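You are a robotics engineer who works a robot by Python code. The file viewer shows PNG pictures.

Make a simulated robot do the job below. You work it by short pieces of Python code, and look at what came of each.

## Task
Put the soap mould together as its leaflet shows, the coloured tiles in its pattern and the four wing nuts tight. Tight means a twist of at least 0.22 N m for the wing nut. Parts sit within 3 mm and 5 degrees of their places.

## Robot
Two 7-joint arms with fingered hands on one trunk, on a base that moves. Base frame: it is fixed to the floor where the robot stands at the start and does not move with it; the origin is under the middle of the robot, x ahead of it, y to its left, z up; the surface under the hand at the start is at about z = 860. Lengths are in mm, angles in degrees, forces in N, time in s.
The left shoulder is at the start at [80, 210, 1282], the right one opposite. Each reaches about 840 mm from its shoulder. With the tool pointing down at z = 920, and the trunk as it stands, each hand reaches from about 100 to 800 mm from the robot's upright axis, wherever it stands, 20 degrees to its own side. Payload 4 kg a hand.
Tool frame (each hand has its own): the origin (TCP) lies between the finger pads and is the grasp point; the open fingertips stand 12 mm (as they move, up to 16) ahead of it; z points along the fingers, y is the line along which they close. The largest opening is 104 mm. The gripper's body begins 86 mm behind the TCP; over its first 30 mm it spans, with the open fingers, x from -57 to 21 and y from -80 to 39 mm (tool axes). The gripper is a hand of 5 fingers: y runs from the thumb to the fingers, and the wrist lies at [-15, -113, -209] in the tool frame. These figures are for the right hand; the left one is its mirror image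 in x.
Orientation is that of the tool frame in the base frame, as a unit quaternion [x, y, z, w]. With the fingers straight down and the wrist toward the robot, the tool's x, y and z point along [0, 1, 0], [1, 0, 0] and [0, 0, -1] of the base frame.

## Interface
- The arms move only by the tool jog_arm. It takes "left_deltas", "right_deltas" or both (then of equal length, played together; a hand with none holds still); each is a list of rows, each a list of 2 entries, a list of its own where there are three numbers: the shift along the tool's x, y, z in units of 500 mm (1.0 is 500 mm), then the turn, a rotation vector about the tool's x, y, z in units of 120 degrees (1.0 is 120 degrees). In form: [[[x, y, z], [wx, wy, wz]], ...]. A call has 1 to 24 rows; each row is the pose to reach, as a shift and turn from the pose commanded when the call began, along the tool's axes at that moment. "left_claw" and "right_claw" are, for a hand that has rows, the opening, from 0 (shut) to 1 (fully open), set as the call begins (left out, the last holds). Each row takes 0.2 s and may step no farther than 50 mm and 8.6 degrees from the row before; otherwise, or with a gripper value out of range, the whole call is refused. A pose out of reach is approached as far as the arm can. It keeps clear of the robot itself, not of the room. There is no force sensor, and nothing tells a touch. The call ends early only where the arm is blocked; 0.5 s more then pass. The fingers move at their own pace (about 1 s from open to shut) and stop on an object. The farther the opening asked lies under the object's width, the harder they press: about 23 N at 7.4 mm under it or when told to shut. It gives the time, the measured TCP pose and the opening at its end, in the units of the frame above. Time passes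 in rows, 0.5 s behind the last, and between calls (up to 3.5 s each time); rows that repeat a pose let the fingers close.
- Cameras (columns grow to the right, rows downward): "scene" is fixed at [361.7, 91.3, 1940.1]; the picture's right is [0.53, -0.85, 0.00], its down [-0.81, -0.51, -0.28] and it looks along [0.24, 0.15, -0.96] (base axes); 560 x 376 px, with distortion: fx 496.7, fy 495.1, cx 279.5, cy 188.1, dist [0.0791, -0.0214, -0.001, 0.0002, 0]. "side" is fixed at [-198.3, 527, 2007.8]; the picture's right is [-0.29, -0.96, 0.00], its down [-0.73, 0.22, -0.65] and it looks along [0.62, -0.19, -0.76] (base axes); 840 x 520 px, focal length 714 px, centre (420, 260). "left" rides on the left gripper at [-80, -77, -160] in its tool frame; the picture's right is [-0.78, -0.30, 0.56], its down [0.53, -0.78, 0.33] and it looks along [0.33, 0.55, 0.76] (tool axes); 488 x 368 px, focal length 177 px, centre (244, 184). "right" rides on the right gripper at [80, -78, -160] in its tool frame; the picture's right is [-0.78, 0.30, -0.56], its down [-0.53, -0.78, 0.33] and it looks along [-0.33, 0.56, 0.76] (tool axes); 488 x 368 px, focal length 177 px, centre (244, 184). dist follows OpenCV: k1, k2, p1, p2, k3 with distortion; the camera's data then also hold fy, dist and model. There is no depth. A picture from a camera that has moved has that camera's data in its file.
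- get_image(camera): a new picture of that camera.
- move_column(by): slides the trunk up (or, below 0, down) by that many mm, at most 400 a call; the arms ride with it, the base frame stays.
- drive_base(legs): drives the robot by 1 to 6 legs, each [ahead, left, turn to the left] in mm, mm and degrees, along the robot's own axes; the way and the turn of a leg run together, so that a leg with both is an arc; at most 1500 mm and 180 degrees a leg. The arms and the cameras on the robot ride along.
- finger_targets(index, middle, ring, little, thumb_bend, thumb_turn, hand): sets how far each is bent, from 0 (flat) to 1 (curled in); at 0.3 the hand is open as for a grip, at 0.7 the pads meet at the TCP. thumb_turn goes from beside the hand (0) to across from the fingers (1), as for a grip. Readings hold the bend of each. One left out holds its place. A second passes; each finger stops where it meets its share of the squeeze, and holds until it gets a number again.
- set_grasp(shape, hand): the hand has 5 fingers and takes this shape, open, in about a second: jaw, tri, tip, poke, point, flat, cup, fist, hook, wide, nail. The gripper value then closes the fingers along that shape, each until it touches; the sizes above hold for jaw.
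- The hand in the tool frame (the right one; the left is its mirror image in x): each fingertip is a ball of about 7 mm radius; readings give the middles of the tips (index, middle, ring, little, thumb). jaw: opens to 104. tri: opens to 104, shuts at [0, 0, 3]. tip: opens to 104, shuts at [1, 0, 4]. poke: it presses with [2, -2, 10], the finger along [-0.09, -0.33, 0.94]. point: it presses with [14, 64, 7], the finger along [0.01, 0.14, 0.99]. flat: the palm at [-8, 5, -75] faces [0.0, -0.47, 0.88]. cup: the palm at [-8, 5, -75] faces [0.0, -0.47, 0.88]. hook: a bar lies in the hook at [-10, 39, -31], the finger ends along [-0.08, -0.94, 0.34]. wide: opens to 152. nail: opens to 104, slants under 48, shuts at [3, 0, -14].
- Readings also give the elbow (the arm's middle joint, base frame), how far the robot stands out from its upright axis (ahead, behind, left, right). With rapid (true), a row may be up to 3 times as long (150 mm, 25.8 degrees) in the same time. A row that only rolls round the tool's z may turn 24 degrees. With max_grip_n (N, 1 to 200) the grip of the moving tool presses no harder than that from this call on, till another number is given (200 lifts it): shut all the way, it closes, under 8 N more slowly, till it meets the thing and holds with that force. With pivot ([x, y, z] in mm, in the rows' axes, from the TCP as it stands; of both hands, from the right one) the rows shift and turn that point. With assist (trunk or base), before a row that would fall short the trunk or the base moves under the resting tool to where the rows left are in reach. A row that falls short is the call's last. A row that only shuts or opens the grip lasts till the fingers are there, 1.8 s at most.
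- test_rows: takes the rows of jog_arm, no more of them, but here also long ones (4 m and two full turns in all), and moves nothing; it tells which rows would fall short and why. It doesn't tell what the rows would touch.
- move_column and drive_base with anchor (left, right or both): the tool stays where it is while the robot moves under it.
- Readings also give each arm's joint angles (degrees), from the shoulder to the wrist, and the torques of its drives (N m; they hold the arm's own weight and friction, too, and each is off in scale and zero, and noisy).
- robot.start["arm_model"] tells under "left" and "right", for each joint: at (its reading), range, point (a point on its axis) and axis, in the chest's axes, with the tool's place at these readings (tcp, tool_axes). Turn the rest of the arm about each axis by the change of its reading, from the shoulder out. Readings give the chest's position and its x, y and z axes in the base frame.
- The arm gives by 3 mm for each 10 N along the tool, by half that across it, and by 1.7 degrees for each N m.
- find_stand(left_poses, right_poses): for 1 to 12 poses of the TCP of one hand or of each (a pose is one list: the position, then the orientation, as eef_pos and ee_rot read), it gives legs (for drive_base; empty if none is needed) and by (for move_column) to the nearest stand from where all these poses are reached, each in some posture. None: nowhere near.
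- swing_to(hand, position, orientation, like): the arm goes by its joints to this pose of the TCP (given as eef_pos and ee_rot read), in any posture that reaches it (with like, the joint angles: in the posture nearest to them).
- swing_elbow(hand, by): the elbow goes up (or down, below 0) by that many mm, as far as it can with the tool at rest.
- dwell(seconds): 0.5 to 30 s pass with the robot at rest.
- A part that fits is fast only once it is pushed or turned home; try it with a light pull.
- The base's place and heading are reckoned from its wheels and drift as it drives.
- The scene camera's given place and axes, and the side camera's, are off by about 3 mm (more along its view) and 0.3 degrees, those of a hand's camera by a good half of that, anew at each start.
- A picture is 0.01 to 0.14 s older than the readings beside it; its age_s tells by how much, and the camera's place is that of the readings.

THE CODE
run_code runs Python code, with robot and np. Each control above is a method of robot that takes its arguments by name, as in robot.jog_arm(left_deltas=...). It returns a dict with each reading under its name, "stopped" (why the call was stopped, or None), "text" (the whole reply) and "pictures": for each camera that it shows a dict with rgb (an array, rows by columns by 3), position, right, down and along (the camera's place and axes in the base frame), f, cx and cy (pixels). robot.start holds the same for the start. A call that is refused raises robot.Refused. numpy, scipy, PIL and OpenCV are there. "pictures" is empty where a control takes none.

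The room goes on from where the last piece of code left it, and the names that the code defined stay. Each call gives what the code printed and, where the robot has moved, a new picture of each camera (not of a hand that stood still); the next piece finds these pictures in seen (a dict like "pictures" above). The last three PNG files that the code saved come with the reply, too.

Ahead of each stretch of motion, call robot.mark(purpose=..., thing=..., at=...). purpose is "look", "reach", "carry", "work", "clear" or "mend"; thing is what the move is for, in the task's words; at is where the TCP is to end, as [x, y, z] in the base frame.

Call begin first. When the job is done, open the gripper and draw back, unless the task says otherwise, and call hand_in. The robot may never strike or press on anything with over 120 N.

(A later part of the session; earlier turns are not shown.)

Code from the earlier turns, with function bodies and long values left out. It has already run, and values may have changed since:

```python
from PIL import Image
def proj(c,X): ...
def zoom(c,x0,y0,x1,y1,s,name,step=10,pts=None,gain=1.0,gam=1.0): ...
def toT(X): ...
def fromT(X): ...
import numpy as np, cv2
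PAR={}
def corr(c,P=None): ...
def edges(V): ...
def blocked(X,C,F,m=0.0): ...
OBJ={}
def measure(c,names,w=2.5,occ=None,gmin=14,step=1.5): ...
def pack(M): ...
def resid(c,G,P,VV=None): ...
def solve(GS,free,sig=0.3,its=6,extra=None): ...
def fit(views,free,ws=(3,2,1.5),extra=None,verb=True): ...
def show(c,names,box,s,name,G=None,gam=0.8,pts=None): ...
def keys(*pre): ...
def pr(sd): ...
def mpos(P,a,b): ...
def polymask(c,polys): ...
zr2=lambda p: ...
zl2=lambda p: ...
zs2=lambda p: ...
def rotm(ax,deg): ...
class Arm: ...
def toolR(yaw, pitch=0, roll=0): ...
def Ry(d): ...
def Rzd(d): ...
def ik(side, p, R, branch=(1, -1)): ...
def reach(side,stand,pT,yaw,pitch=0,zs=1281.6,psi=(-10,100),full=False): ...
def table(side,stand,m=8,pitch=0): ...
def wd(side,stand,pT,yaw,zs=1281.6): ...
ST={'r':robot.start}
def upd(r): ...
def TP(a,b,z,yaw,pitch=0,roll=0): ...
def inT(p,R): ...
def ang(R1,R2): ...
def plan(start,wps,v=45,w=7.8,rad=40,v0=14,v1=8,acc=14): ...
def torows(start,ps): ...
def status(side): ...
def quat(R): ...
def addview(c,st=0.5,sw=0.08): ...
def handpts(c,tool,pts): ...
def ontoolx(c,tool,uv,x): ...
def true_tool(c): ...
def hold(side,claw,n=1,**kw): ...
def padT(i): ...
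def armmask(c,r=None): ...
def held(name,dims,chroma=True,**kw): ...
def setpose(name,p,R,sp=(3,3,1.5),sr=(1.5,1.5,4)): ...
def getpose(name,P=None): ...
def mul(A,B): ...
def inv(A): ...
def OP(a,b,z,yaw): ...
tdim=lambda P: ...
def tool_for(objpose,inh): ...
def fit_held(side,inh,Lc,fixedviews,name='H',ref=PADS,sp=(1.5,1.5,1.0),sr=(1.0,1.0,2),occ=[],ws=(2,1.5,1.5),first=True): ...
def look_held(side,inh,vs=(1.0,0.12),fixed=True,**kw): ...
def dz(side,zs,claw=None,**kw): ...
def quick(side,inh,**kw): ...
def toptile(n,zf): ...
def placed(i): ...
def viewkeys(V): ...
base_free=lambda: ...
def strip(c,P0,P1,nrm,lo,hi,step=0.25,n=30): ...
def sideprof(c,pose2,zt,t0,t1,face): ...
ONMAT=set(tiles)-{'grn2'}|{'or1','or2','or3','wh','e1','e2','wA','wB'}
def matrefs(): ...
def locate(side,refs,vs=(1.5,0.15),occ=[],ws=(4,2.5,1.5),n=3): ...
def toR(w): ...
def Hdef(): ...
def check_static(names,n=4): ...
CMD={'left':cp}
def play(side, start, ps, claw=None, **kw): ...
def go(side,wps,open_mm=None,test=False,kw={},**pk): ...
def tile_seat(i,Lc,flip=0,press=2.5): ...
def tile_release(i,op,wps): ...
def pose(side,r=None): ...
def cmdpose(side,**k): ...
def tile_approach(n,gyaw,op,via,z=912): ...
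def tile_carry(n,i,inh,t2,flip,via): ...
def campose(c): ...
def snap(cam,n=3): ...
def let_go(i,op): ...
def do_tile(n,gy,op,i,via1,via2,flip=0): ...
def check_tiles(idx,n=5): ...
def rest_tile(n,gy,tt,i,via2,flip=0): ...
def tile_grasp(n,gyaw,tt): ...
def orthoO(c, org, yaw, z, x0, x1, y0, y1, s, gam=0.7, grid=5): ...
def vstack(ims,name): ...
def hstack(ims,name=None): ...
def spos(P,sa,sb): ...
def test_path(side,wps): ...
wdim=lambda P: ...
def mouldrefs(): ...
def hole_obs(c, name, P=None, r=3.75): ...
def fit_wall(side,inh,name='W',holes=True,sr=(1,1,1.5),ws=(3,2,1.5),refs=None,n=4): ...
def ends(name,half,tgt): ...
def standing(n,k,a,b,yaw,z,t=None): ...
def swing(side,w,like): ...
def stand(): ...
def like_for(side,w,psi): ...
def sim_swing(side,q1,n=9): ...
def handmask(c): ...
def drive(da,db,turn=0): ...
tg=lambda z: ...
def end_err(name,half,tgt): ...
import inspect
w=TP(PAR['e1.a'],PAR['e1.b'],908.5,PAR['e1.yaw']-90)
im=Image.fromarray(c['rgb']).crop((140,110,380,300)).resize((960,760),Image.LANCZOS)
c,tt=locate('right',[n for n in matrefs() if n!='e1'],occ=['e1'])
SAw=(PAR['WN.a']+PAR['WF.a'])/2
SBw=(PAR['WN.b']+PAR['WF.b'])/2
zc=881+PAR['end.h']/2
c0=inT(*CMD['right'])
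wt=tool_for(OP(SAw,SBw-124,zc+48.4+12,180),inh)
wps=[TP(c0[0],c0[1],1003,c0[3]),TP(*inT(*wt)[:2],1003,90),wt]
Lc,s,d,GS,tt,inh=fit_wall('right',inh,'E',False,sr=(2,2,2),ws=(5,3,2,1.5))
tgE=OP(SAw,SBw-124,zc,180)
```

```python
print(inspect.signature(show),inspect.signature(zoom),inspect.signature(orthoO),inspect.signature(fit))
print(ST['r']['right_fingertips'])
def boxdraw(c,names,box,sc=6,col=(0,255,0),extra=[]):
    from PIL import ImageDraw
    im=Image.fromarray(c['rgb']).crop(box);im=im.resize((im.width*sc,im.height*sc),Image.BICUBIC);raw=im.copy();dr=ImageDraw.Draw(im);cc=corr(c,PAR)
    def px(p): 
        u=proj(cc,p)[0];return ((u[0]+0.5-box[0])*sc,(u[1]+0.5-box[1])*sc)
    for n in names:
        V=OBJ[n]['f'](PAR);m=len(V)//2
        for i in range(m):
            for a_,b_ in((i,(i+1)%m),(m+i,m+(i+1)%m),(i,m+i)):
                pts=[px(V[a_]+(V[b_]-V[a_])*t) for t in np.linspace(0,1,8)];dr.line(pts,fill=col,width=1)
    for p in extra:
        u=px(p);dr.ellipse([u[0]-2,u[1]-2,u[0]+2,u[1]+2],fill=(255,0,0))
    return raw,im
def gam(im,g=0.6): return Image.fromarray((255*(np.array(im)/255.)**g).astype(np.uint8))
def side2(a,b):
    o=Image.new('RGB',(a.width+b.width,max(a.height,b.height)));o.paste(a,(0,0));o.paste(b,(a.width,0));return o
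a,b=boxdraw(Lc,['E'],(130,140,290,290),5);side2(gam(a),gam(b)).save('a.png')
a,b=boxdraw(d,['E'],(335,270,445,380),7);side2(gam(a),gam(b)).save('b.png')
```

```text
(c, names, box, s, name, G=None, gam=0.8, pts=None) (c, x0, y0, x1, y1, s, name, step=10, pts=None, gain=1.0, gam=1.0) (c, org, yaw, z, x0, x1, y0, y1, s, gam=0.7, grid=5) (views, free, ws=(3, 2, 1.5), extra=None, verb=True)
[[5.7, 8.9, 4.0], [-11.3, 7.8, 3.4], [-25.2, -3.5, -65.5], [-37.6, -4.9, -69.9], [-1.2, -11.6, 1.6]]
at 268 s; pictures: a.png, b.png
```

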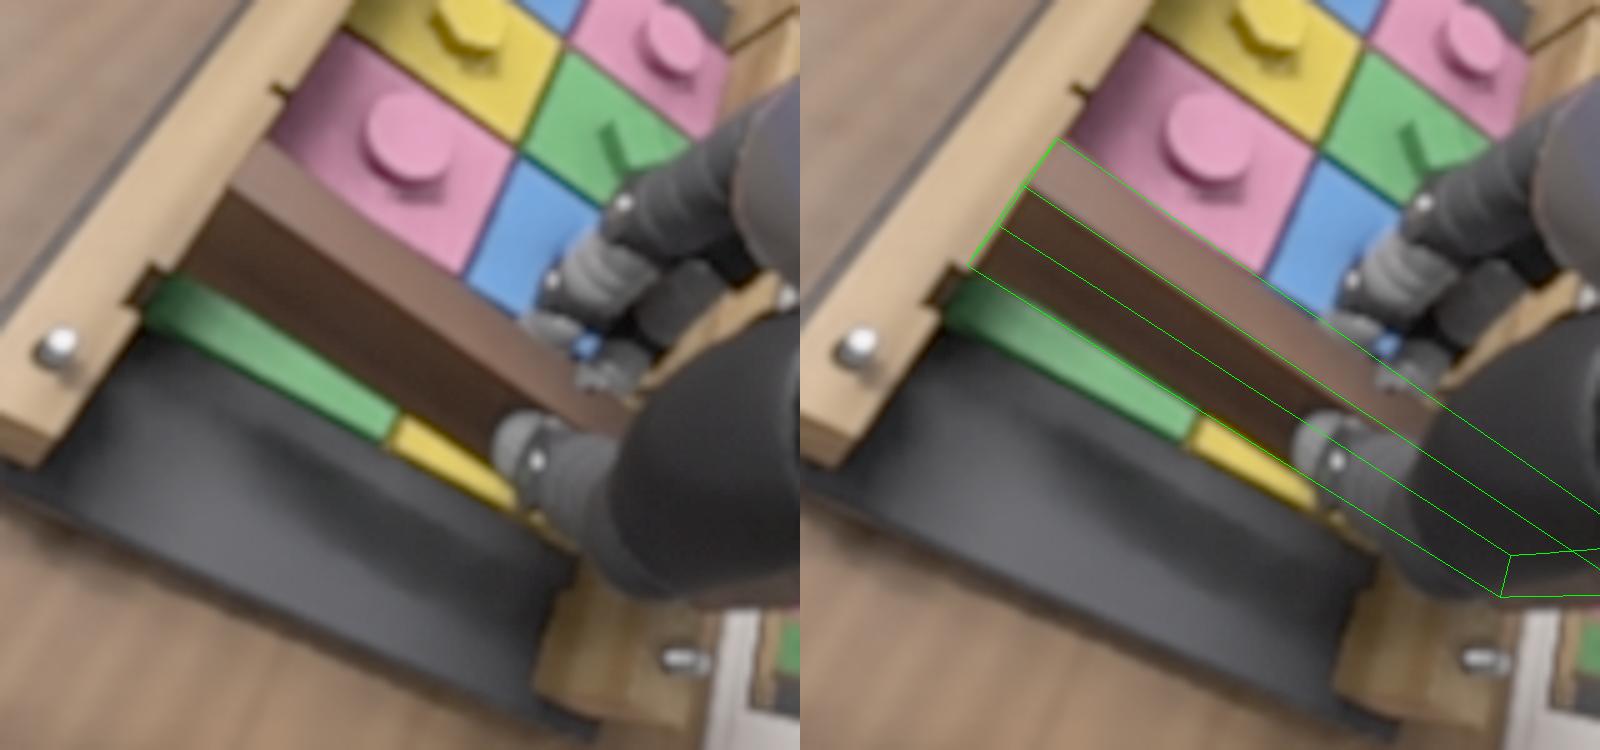

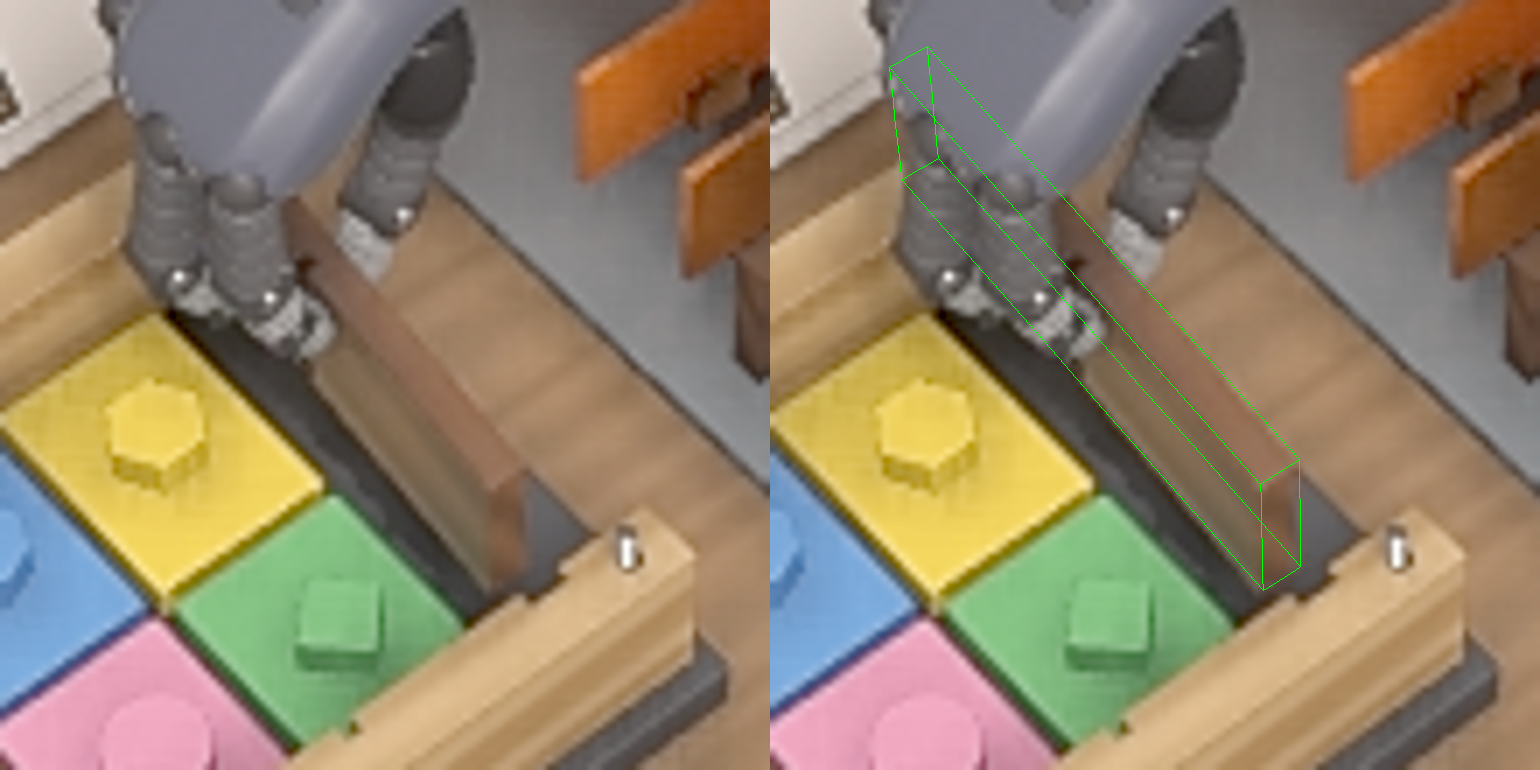

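```python
from PIL import ImageDraw
import cv2
def ortho(c,a0,a1,b0,b1,z,s=10,g=0.6,grid=5,marks=[]):
    # picture: up=+a, left=+b
    cc=corr(c,PAR) if 'vid' in c else c
    A,B=np.meshgrid(np.arange(a1,a0,-1/s),np.arange(b1,b0,-1/s),indexing='ij')
    P=fromT(np.c_[A.ravel(),B.ravel(),np.full(A.size,z)]);u=proj(cc,P).reshape(*A.shape,2).astype(np.float32)
    im=cv2.remap(np.asarray(c['rgb']).astype(np.float32),u[...,0],u[...,1],cv2.INTER_CUBIC);im=Image.fromarray((255*(np.clip(im,0,255)/255)**g).astype(np.uint8));dr=ImageDraw.Draw(im)
    for a in np.arange(np.ceil(a0/grid)*grid,a1,grid): dr.line([(0,(a1-a)*s),(6,(a1-a)*s)],fill=(255,255,0));dr.text((8,(a1-a)*s-5),'%d'%a,fill=(255,255,0))
    for b in np.arange(np.ceil(b0/grid)*grid,b1,grid): dr.line([((b1-b)*s,0),((b1-b)*s,6)],fill=(0,255,255));dr.text(((b1-b)*s-10,8),'%d'%b,fill=(0,255,255))
    for m in marks: dr.line([((b1-p[1])*s,(a1-p[0])*s) for p in m],fill=(0,255,0))
    return im
def row(ims):
    o=Image.new('RGB',(sum(i.width+4 for i in ims),max(i.height for i in ims)));x=0
    for i in ims: o.paste(i,(x,0));x+=i.width+4
    return o
def col(ims):
    o=Image.new('RGB',(max(i.width for i in ims),sum(i.height+4 for i in ims)));y=0
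    for i in ims: o.paste(i,(0,y));y+=i.height+4
    return o
def gro(sa,b,w): 
    f=SAw+sa*78;return [(f,b+w/2+6),(f,b+w/2),(f+sa*5,b+w/2),(f+sa*5,b-w/2),(f,b-w/2),(f,b-w/2-6)]
bg=SBw-124
col([row([ortho(c_,SAw+sa*83-18,SAw+sa*83+18,bg-30,bg+20,929.4,marks=[gro(sa,bg,13)]) for c_ in(Lc,d,s)]) for sa in(1,-1)]).save('a.png')
```

```text
at 268 s; pictures: a.png
```

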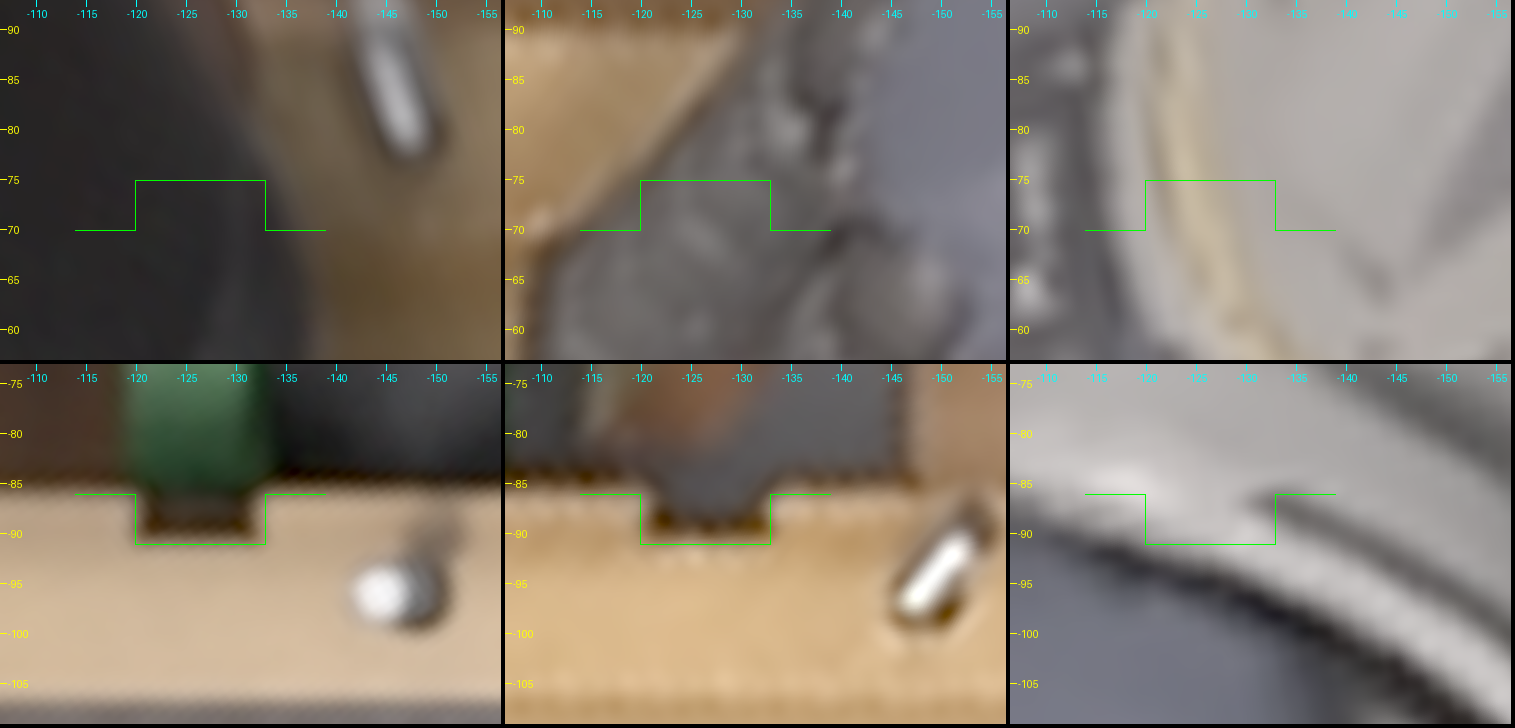

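```python
Lc,s,d,GS,tt,inh=fit_wall('right',inh,'E',False,sr=(2,2,2))
w=tool_for(OP(SAw,bg,zc+48.4+3,180),inh);print(inT(*w))
r=play('right',tt,plan(tt,[w],v=5,v0=3,v1=2,acc=2,w=2))
Lc,s,d,GS,tt,inh=fit_wall('right',inh,'E',False,sr=(1.5,1.5,1.5))
ends('E',81.4,tgE);print(ST['r']['right_fingertips'])
a,b=boxdraw(Lc,['E'],(130,140,290,290),5);side2(gam(a),gam(b)).save('a.png')
a,b=boxdraw(d,['E'],(335,270,445,380),7);side2(gam(a),gam(b)).save('b.png')
```

```text
E.a=-5.09(+0.6,s0.14)  E.b=-122.88(-1.1,s0.15)  E.z=966.03(+0.1,s0.30)  E.ra=-0.34(-0.1,s0.30)  E.rb=-1.31(-0.8,s0.21)  E.yaw=176.99(+0.2,s0.13) [50, 0, 42]
tool true [  -6.94 -121.61  980.36   89.98    0.05   -0.07] cmd [  -7.12 -123.39  980.18   90.1    -0.05   -0.05]
[  -9.65 -125.23  970.96   93.     -1.27    0.2 ]
E.a=-8.87(-1.4,s0.18)  E.b=-125.31(+1.4,s0.18)  E.z=959.52(+2.7,s0.55)  E.ra=-1.19(-0.9,s0.44)  E.rb=-1.10(-1.3,s0.55)  E.yaw=184.33(+4.5,s0.17) [19, 0, 52]
tool true [  -9.04 -125.54  971.17   92.84   -1.44   -0.1 ] cmd [  -9.82 -127.    970.78   93.11   -1.38    0.21]
  end 1 off [-0.09 -5.64] bottom z 933.9
  end -1 off [-0.58  6.69] bottom z 936.8
[[7.7, 5.0, 3.6], [-7.4, 7.9, 2.7], [-25.2, -3.5, -65.5], [-37.6, -4.9, -69.9], [-5.3, -14.1, 1.8]]
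at 275 s; pictures: scene, right, side, a.png, b.png
```

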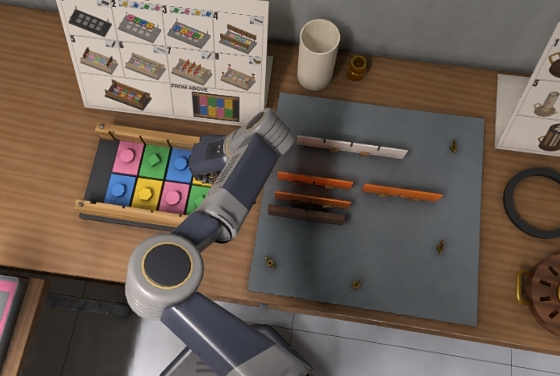

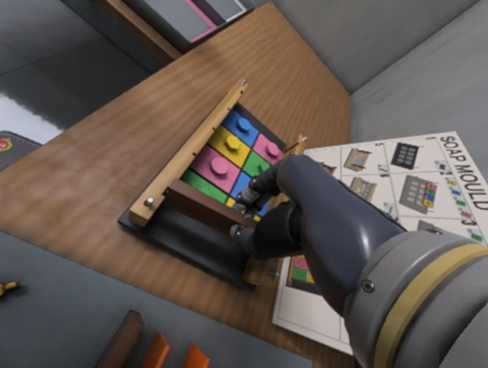

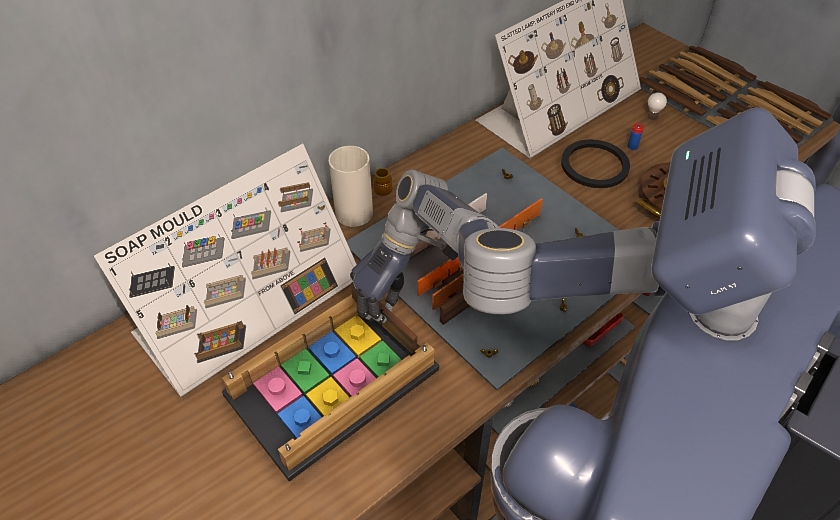

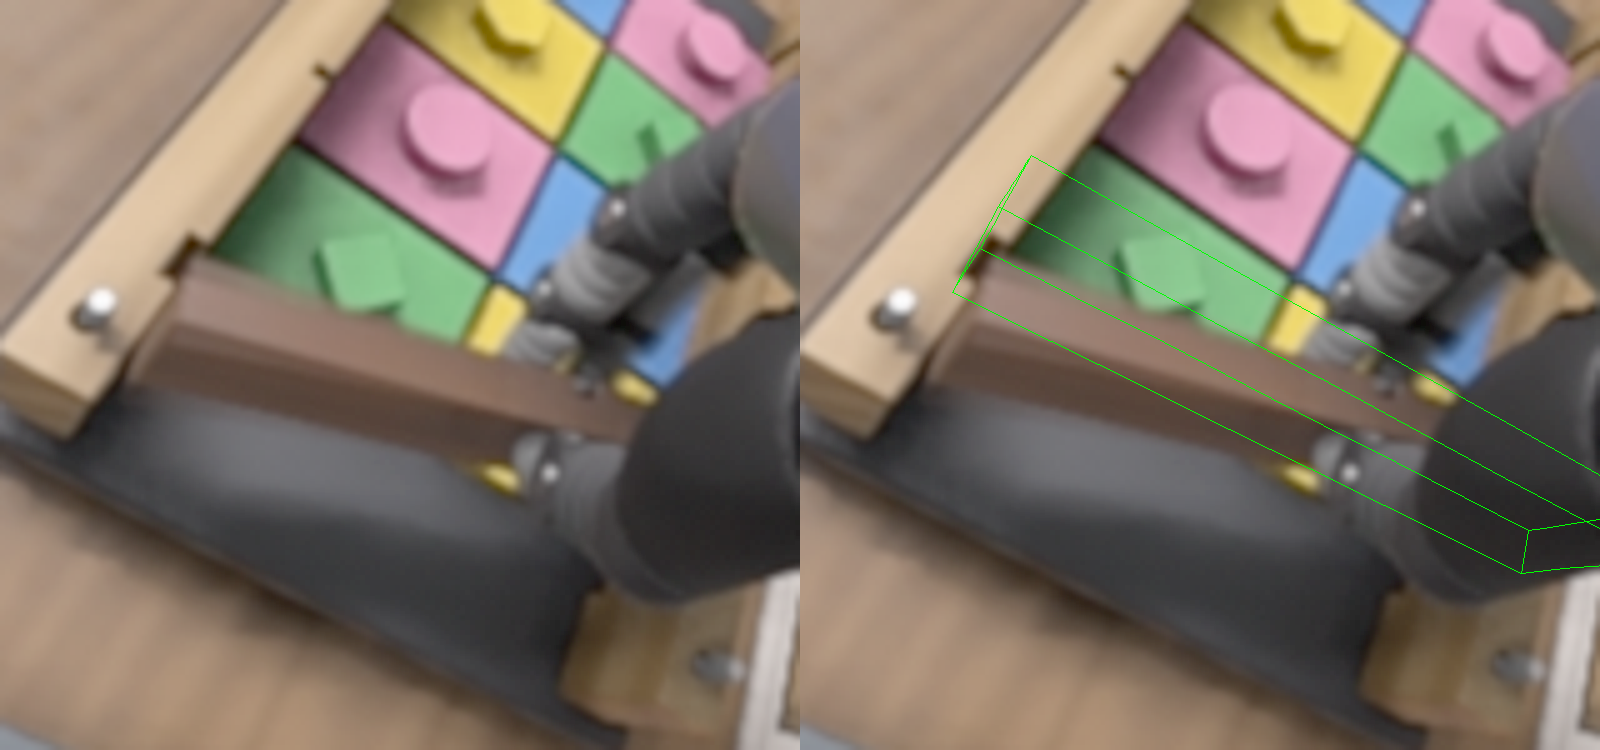

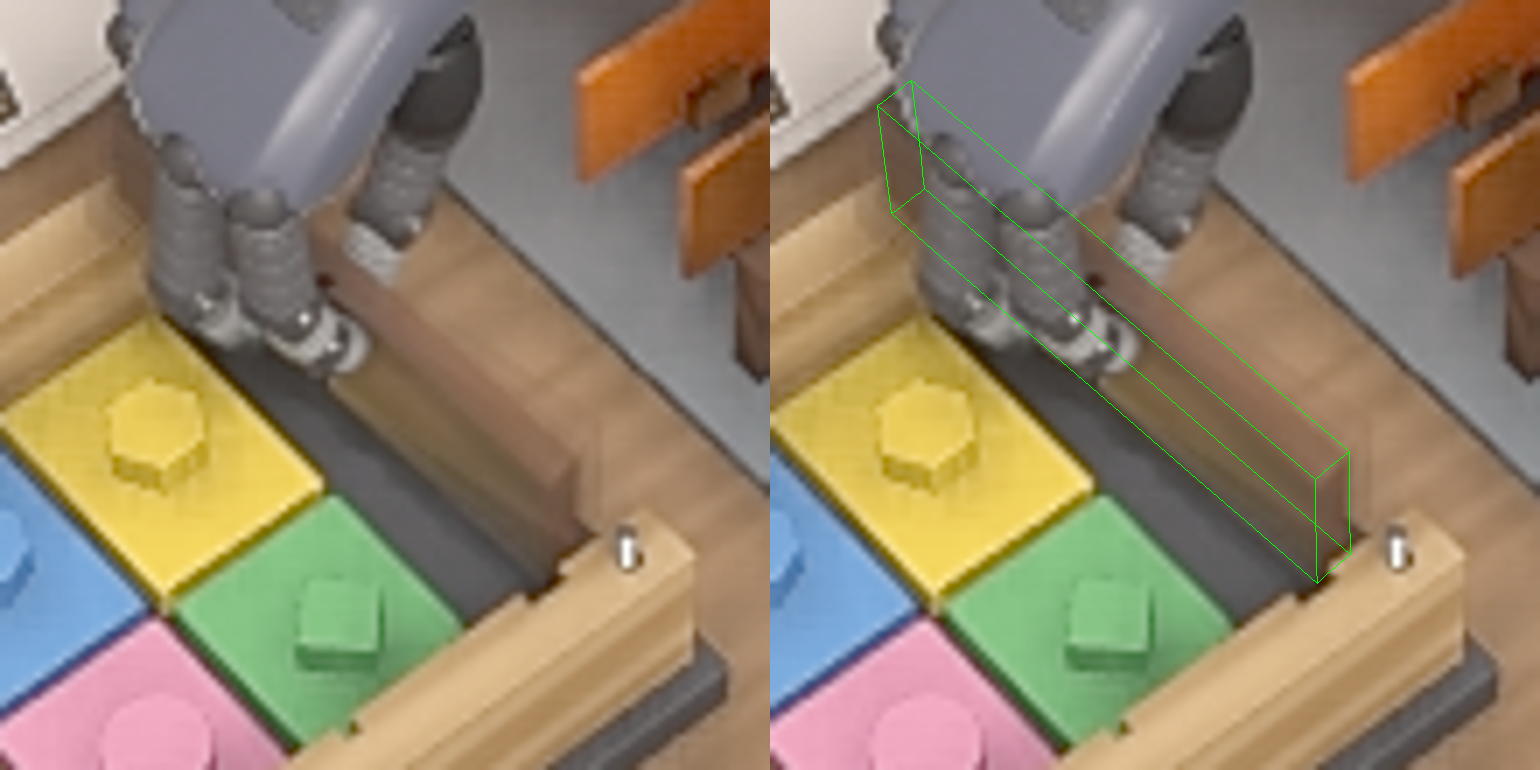

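```python
ims=[]
for i in range(6):
    r=robot.get_image(camera='right')
    if i==0: print(r.keys())
    print(r.get('time'),r.get('right_fingertips'),r.get('right_opening'), r.get('right_gripper_width'))
    ims.append(gam(Image.fromarray(r['pictures']['right']['rgb']).crop((130,150,290,270)).resize((480,360),Image.BICUBIC)))
col([row(ims[:3]),row(ims[3:])]).save('a.png');print(r['text'])
```

```text
dict_keys(['stopped', 'text', 'taken', 'pictures'])
None None None None
None None None None
None None None None
None None None None
None None None None
None None None None
taken
at 278 s; pictures: a.png
```

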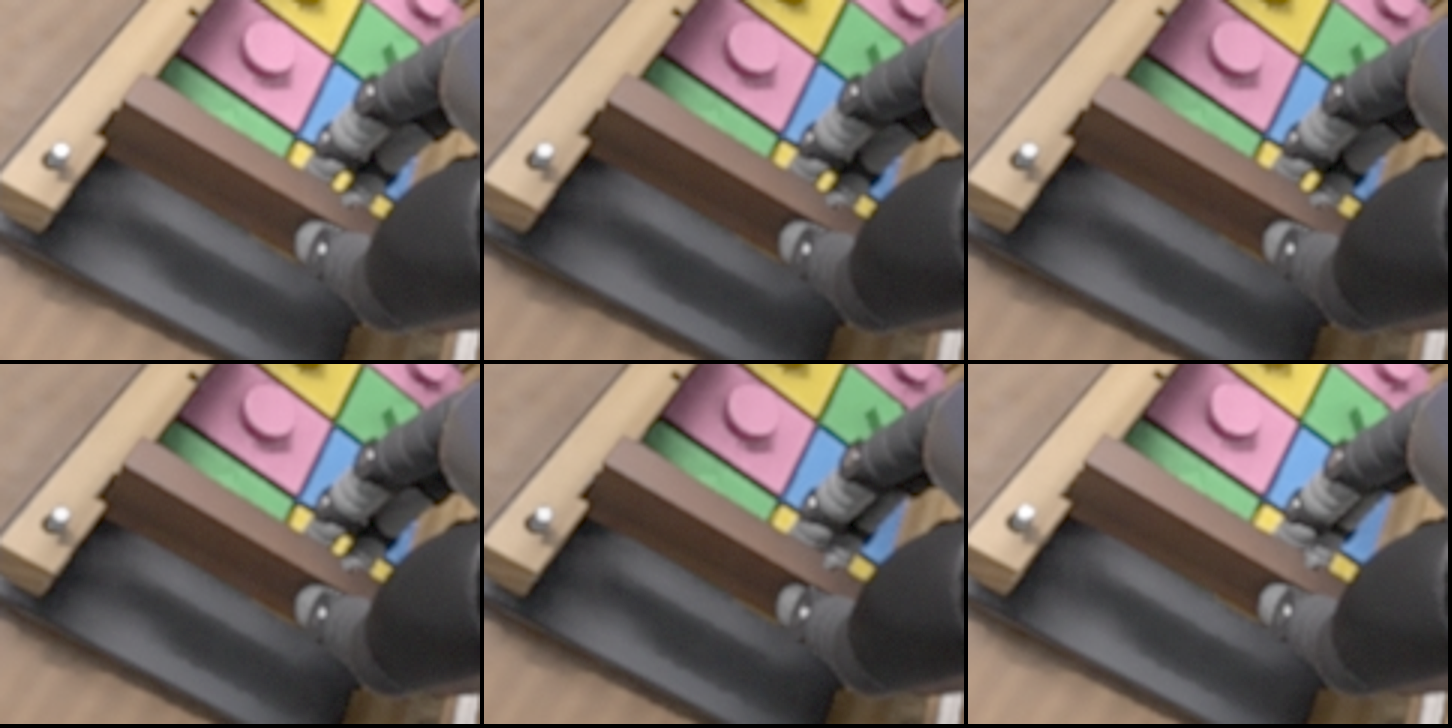

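```python
def tips(side):
    r=robot.test_rows(**{side+'_deltas':[[[0,0,0],[0,0,0]]]});return r
r=tips('right');print(r.keys());print(r['text'])
for i in range(10):
    r=tips('right');t=np.array(r['right_fingertips']);print(r.get('time'),t[[0,1,4]].tolist())
```

```text
dict_keys(['stopped', 'text', 'every row is in reach', 'right fingertips at the last pose, as now bent (base frame)', 'pictures'])
every row is in reach
right fingertips at the last pose, as now bent (base frame): [[541.0, 366.0, 967.0], [560.0, 374.0, 967.0], [578.0, 370.0, 1036.0], [589.0, 375.0, 1040.0], [557.0, 350.0, 968.0]]
Traceback (most recent call last):
  File "code80", line 5, in <module>
    r=tips('right');t=np.array(r['right_fingertips']);print(r.get('time'),t[[0,1,4]].tolist())
                               ~^^^^^^^^^^^^^^^^^^^^
KeyError: 'right_fingertips'
at 280 s; pictures: scene, side
```

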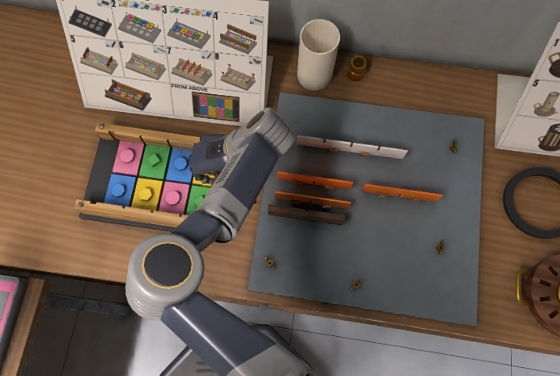

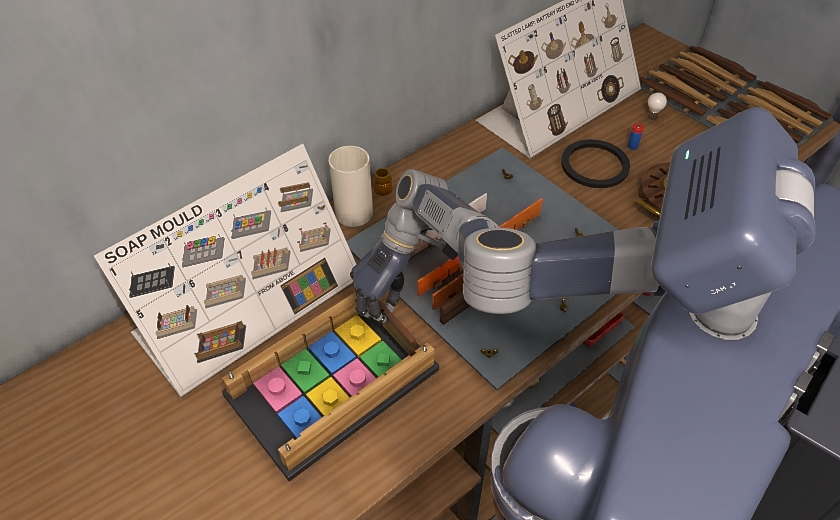

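```python
robot.mark(purpose='carry',thing='end wall',at=[float(x) for x in tool_for(OP(SAw,bg,zc,180),inh)[0]])
r=hold('right',0,max_grip_n=10);print(r['right_fingertips']);status('right')
ims=[];K='right fingertips at the last pose, as now bent (base frame)'
for i in range(6):
    r=robot.get_image(camera='right');t=np.array(tips('right')[K]);print(t[[0,1,4]].tolist())
    ims.append(gam(Image.fromarray(r['pictures']['right']['rgb']).crop((130,150,290,270)).resize((480,360),Image.BICUBIC)))
col([row(ims[:3]),row(ims[3:])]).save('a.png')
inh0=(np.array([-1.2,-1.5,14.4]),np.diag([1.,-1,-1]))
Lc,s,d,GS,tt,inh=fit_wall('right',inh0,'E',False,sr=(2,2,3),ws=(6,4,2,1.5),n=2)
ends('E',81.4,tgE)
a,b=boxdraw(Lc,['E'],(130,140,290,290),5);side2(gam(a),gam(b)).save('b.png')
```

```text
[[8.3, 8.7, 3.1], [-8.5, 7.9, 1.9], [-25.2, -3.5, -65.5], [-37.6, -4.9, -69.9], [0.4, -14.1, 3.2]]
t=281.1 right T [  -7.65 -126.65  971.2    92.85   -1.3    -0.11] w 7.3 q [-41.8, 90.4, 113.3, 69.0, -64.4, -84.2, -116.6] elbowT [-241. -148. 1295.] stopped None
[[541.0, 367.0, 967.0], [557.0, 373.0, 967.0], [557.0, 350.0, 968.0]]
[[541.0, 367.0, 967.0], [556.0, 373.0, 967.0], [557.0, 350.0, 968.0]]
[[541.0, 367.0, 967.0], [556.0, 373.0, 967.0], [557.0, 350.0, 968.0]]
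[[541.0, 367.0, 967.0], [556.0, 373.0, 967.0], [558.0, 350.0, 968.0]]
[[541.0, 367.0, 967.0], [557.0, 374.0, 967.0], [558.0, 350.0, 968.0]]
[[541.0, 367.0, 967.0], [557.0, 374.0, 967.0], [558.0, 350.0, 968.0]]
E.a=-7.42(-0.7,s0.17)  E.b=-128.04(-0.9,s0.14)  E.z=954.29(-2.9,s0.45)  E.ra=-1.20(-1.1,s0.31)  E.rb=-3.47(-4.8,s0.43)  E.yaw=-180.10(-2.9,s0.13) [46, 0, 47]
tool true [  -7.65 -125.64  971.63   92.83   -1.38   -0.12] cmd [  -9.82 -127.    970.78   93.11   -1.38    0.21]
  end 1 off [ 2.27 -2.12] bottom z 925.2
  end -1 off [ 1.97 -2.3 ] bottom z 935.1
at 284 s; pictures: scene, side, a.png, b.png
```

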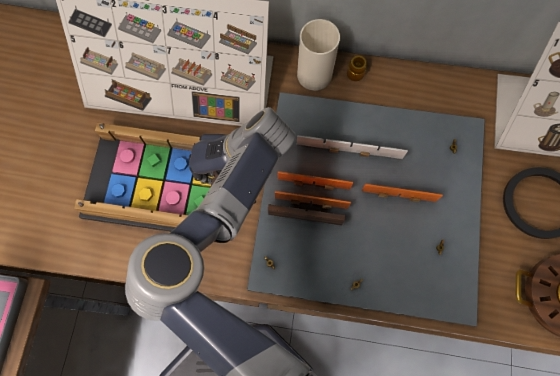

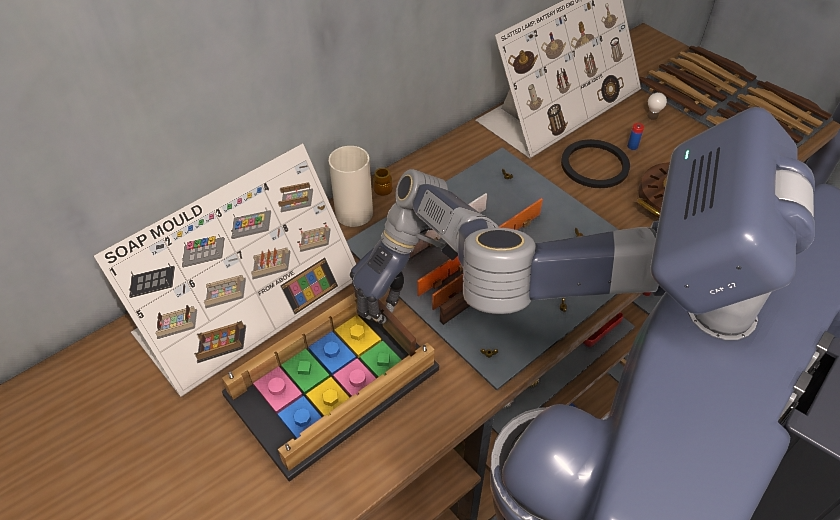

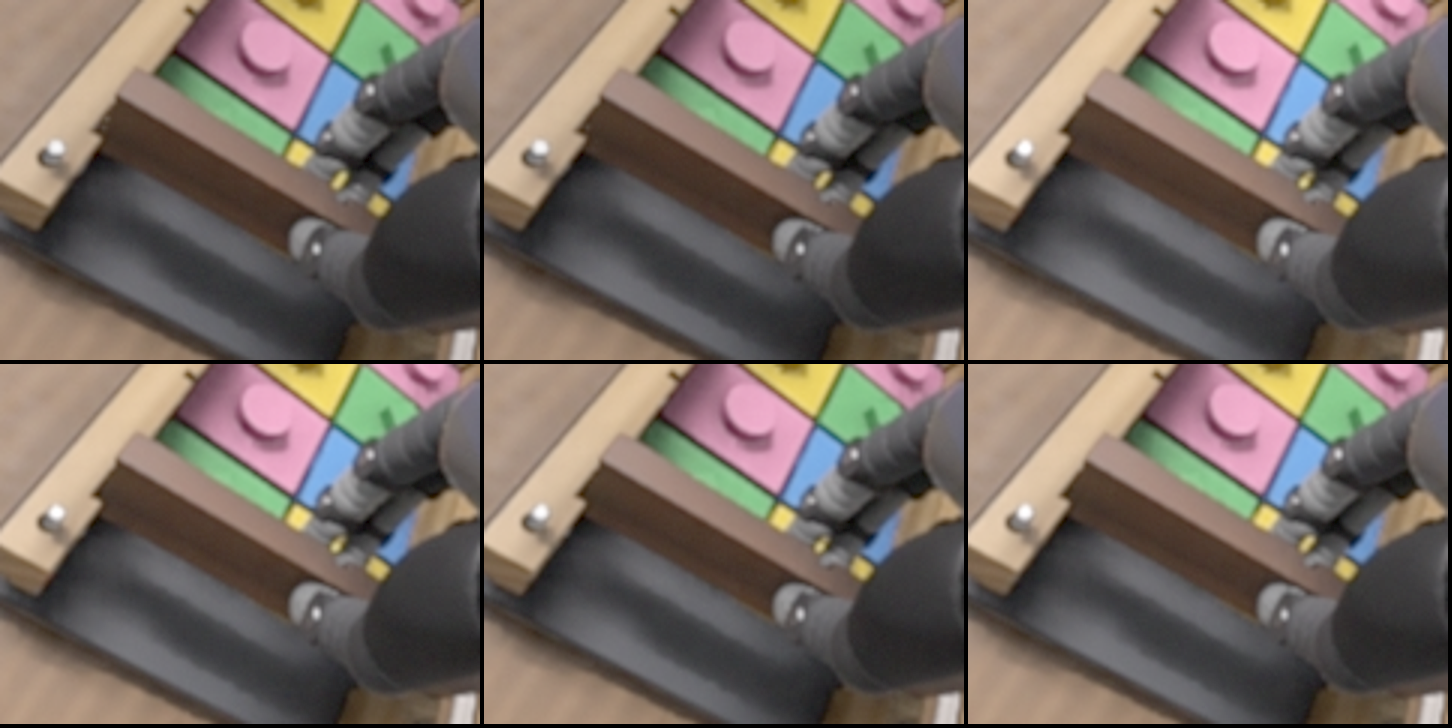

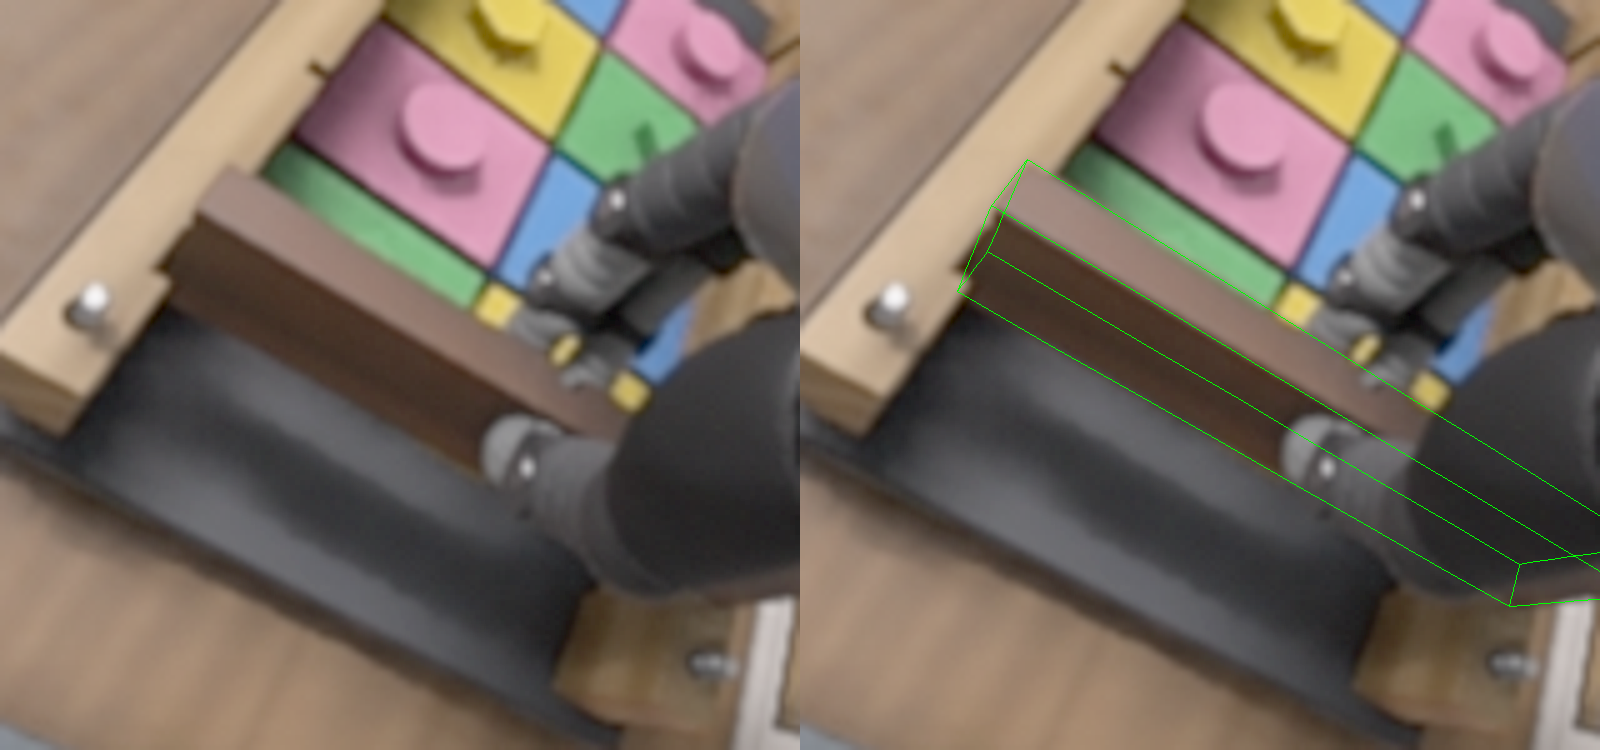

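```python
Lc,s,d,GS,tt,inh=fit_wall('right',inh,'E',False,sr=(3,3,3),ws=(3,2,1.5),n=3)
ends('E',81.4,tgE)
def gro3(sa,b,w,z=929.4): return [fromT(np.array([p[0],p[1],z])) for p in gro(sa,b,w)]
ex=gro3(-1,bg,13)+gro3(1,bg,13)
a,b=boxdraw(Lc,['E'],(140,160,210,220),11,extra=ex);side2(gam(a),gam(b)).save('a.png')
a,b=boxdraw(d,['E'],(335,270,445,380),7,extra=ex);side2(gam(a),gam(b)).save('b.png')
print(np.array(tips('right')[K])[[0,1,4]].tolist())
```

```text
E.a=-7.56(-0.1,s0.17)  E.b=-127.94(+0.2,s0.14)  E.z=953.67(-0.5,s0.45)  E.ra=-1.80(-0.6,s0.31)  E.rb=-3.46(+0.0,s0.42)  E.yaw=179.83(-0.1,s0.13) [47, 0, 45]
tool true [  -7.76 -125.75  971.54   92.86   -1.34   -0.12] cmd [  -9.82 -127.    970.78   93.11   -1.38    0.21]
  end 1 off [ 2.11 -2.19] bottom z 924.6
  end -1 off [ 1.81 -2.53] bottom z 934.5
[[540.0, 367.0, 967.0], [557.0, 374.0, 967.0], [558.0, 351.0, 968.0]]
at 289 s; pictures: scene, side, a.png, b.png
```

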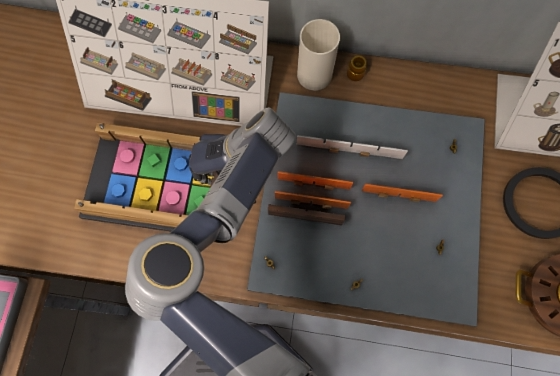

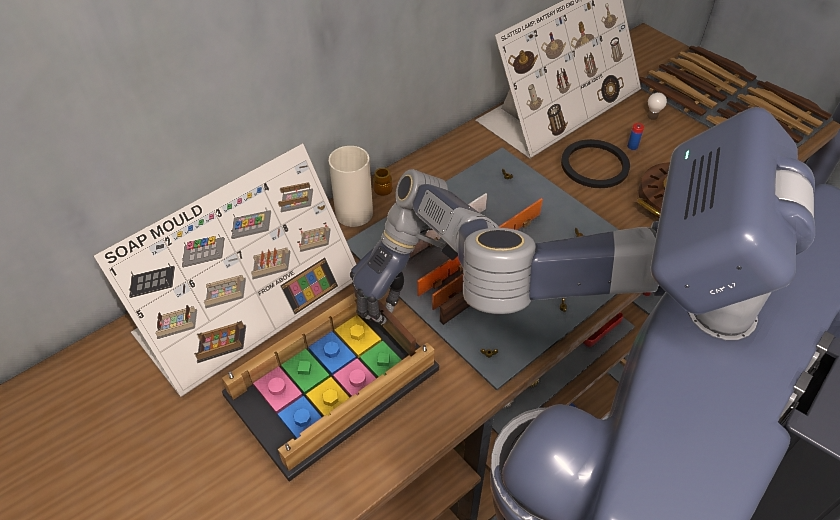

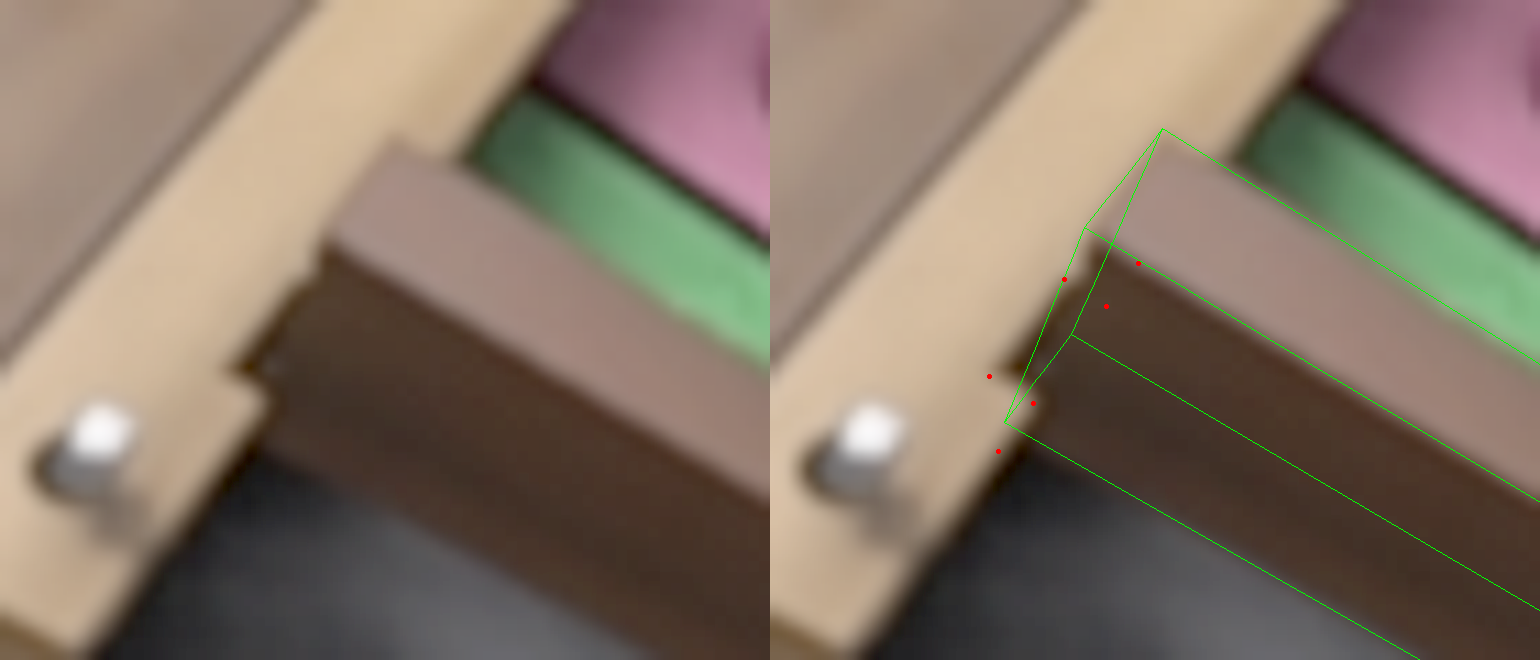

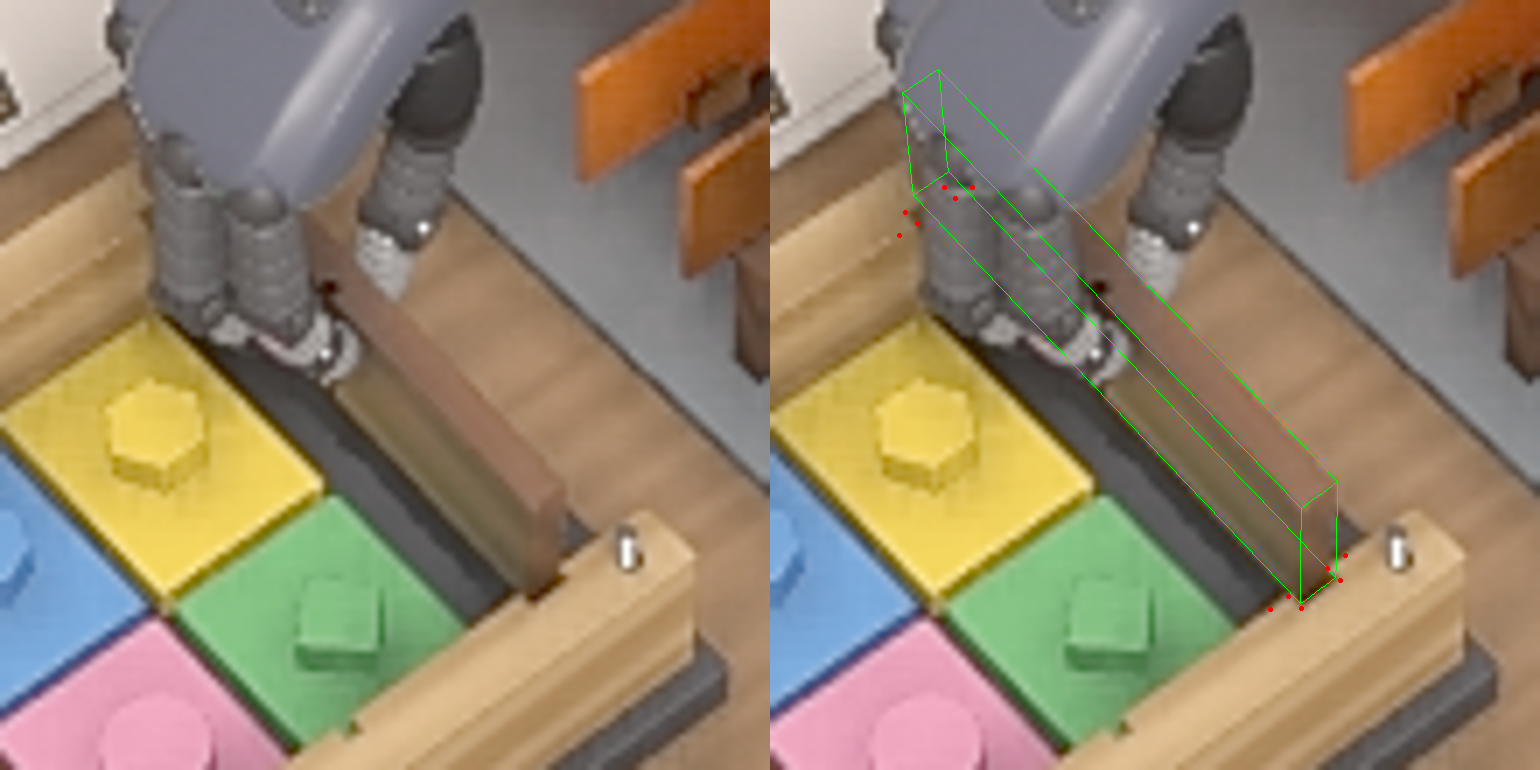

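```python
from scipy.optimize import least_squares
def tri2(obs,p0):
    f=lambda p:np.concatenate([proj(corr(c,PAR),p)[0]-u for c,u in obs]);o=least_squares(f,p0);return toT(o.x),o.fun
p0=fromT(np.array([-88,-126,975.]))
print(tri2([(Lc,np.array([140+325/11-.5,160+240/11-.5])),(d,np.array([335+565/7-.5,270+483/7-.5]))],p0))
print(tri2([(Lc,np.array([140+392/11-.5,160+140/11-.5])),(d,np.array([335+532/7-.5,270+505/7-.5]))],p0))
print(np.round(toT(OBJ['E']['f'](PAR)),1))
print(toT(corr(Lc,PAR)['position']) if 'position' in corr(Lc,PAR) else corr(Lc,PAR).keys())
show(Lc,['E'],(130,140,290,290),6,'a.png',G=GS[0][1])
show(d,['E'],(335,270,445,380),8,'b.png',G=GS[2][1])
```

```text
(array([ -89.14, -132.74,  971.51]), array([-0.05,  0.  , -0.09, -0.03]))
(array([ -89.7 , -121.95,  972.62]), array([0.05, 0.  , 0.09, 0.04]))
[[ -87.4 -134.5  924.8]
 [  75.1 -134.8  934.6]
 [  75.2 -122.9  934.3]
 [ -87.3 -122.6  924.4]
 [ -90.3 -132.9  973.1]
 [  72.2 -133.3  982.9]
 [  72.2 -121.4  982.5]
 [ -90.2 -121.1  972.7]]
[ -81.45 -204.55 1135.19]
at 289 s; pictures: a.png, b.png
```

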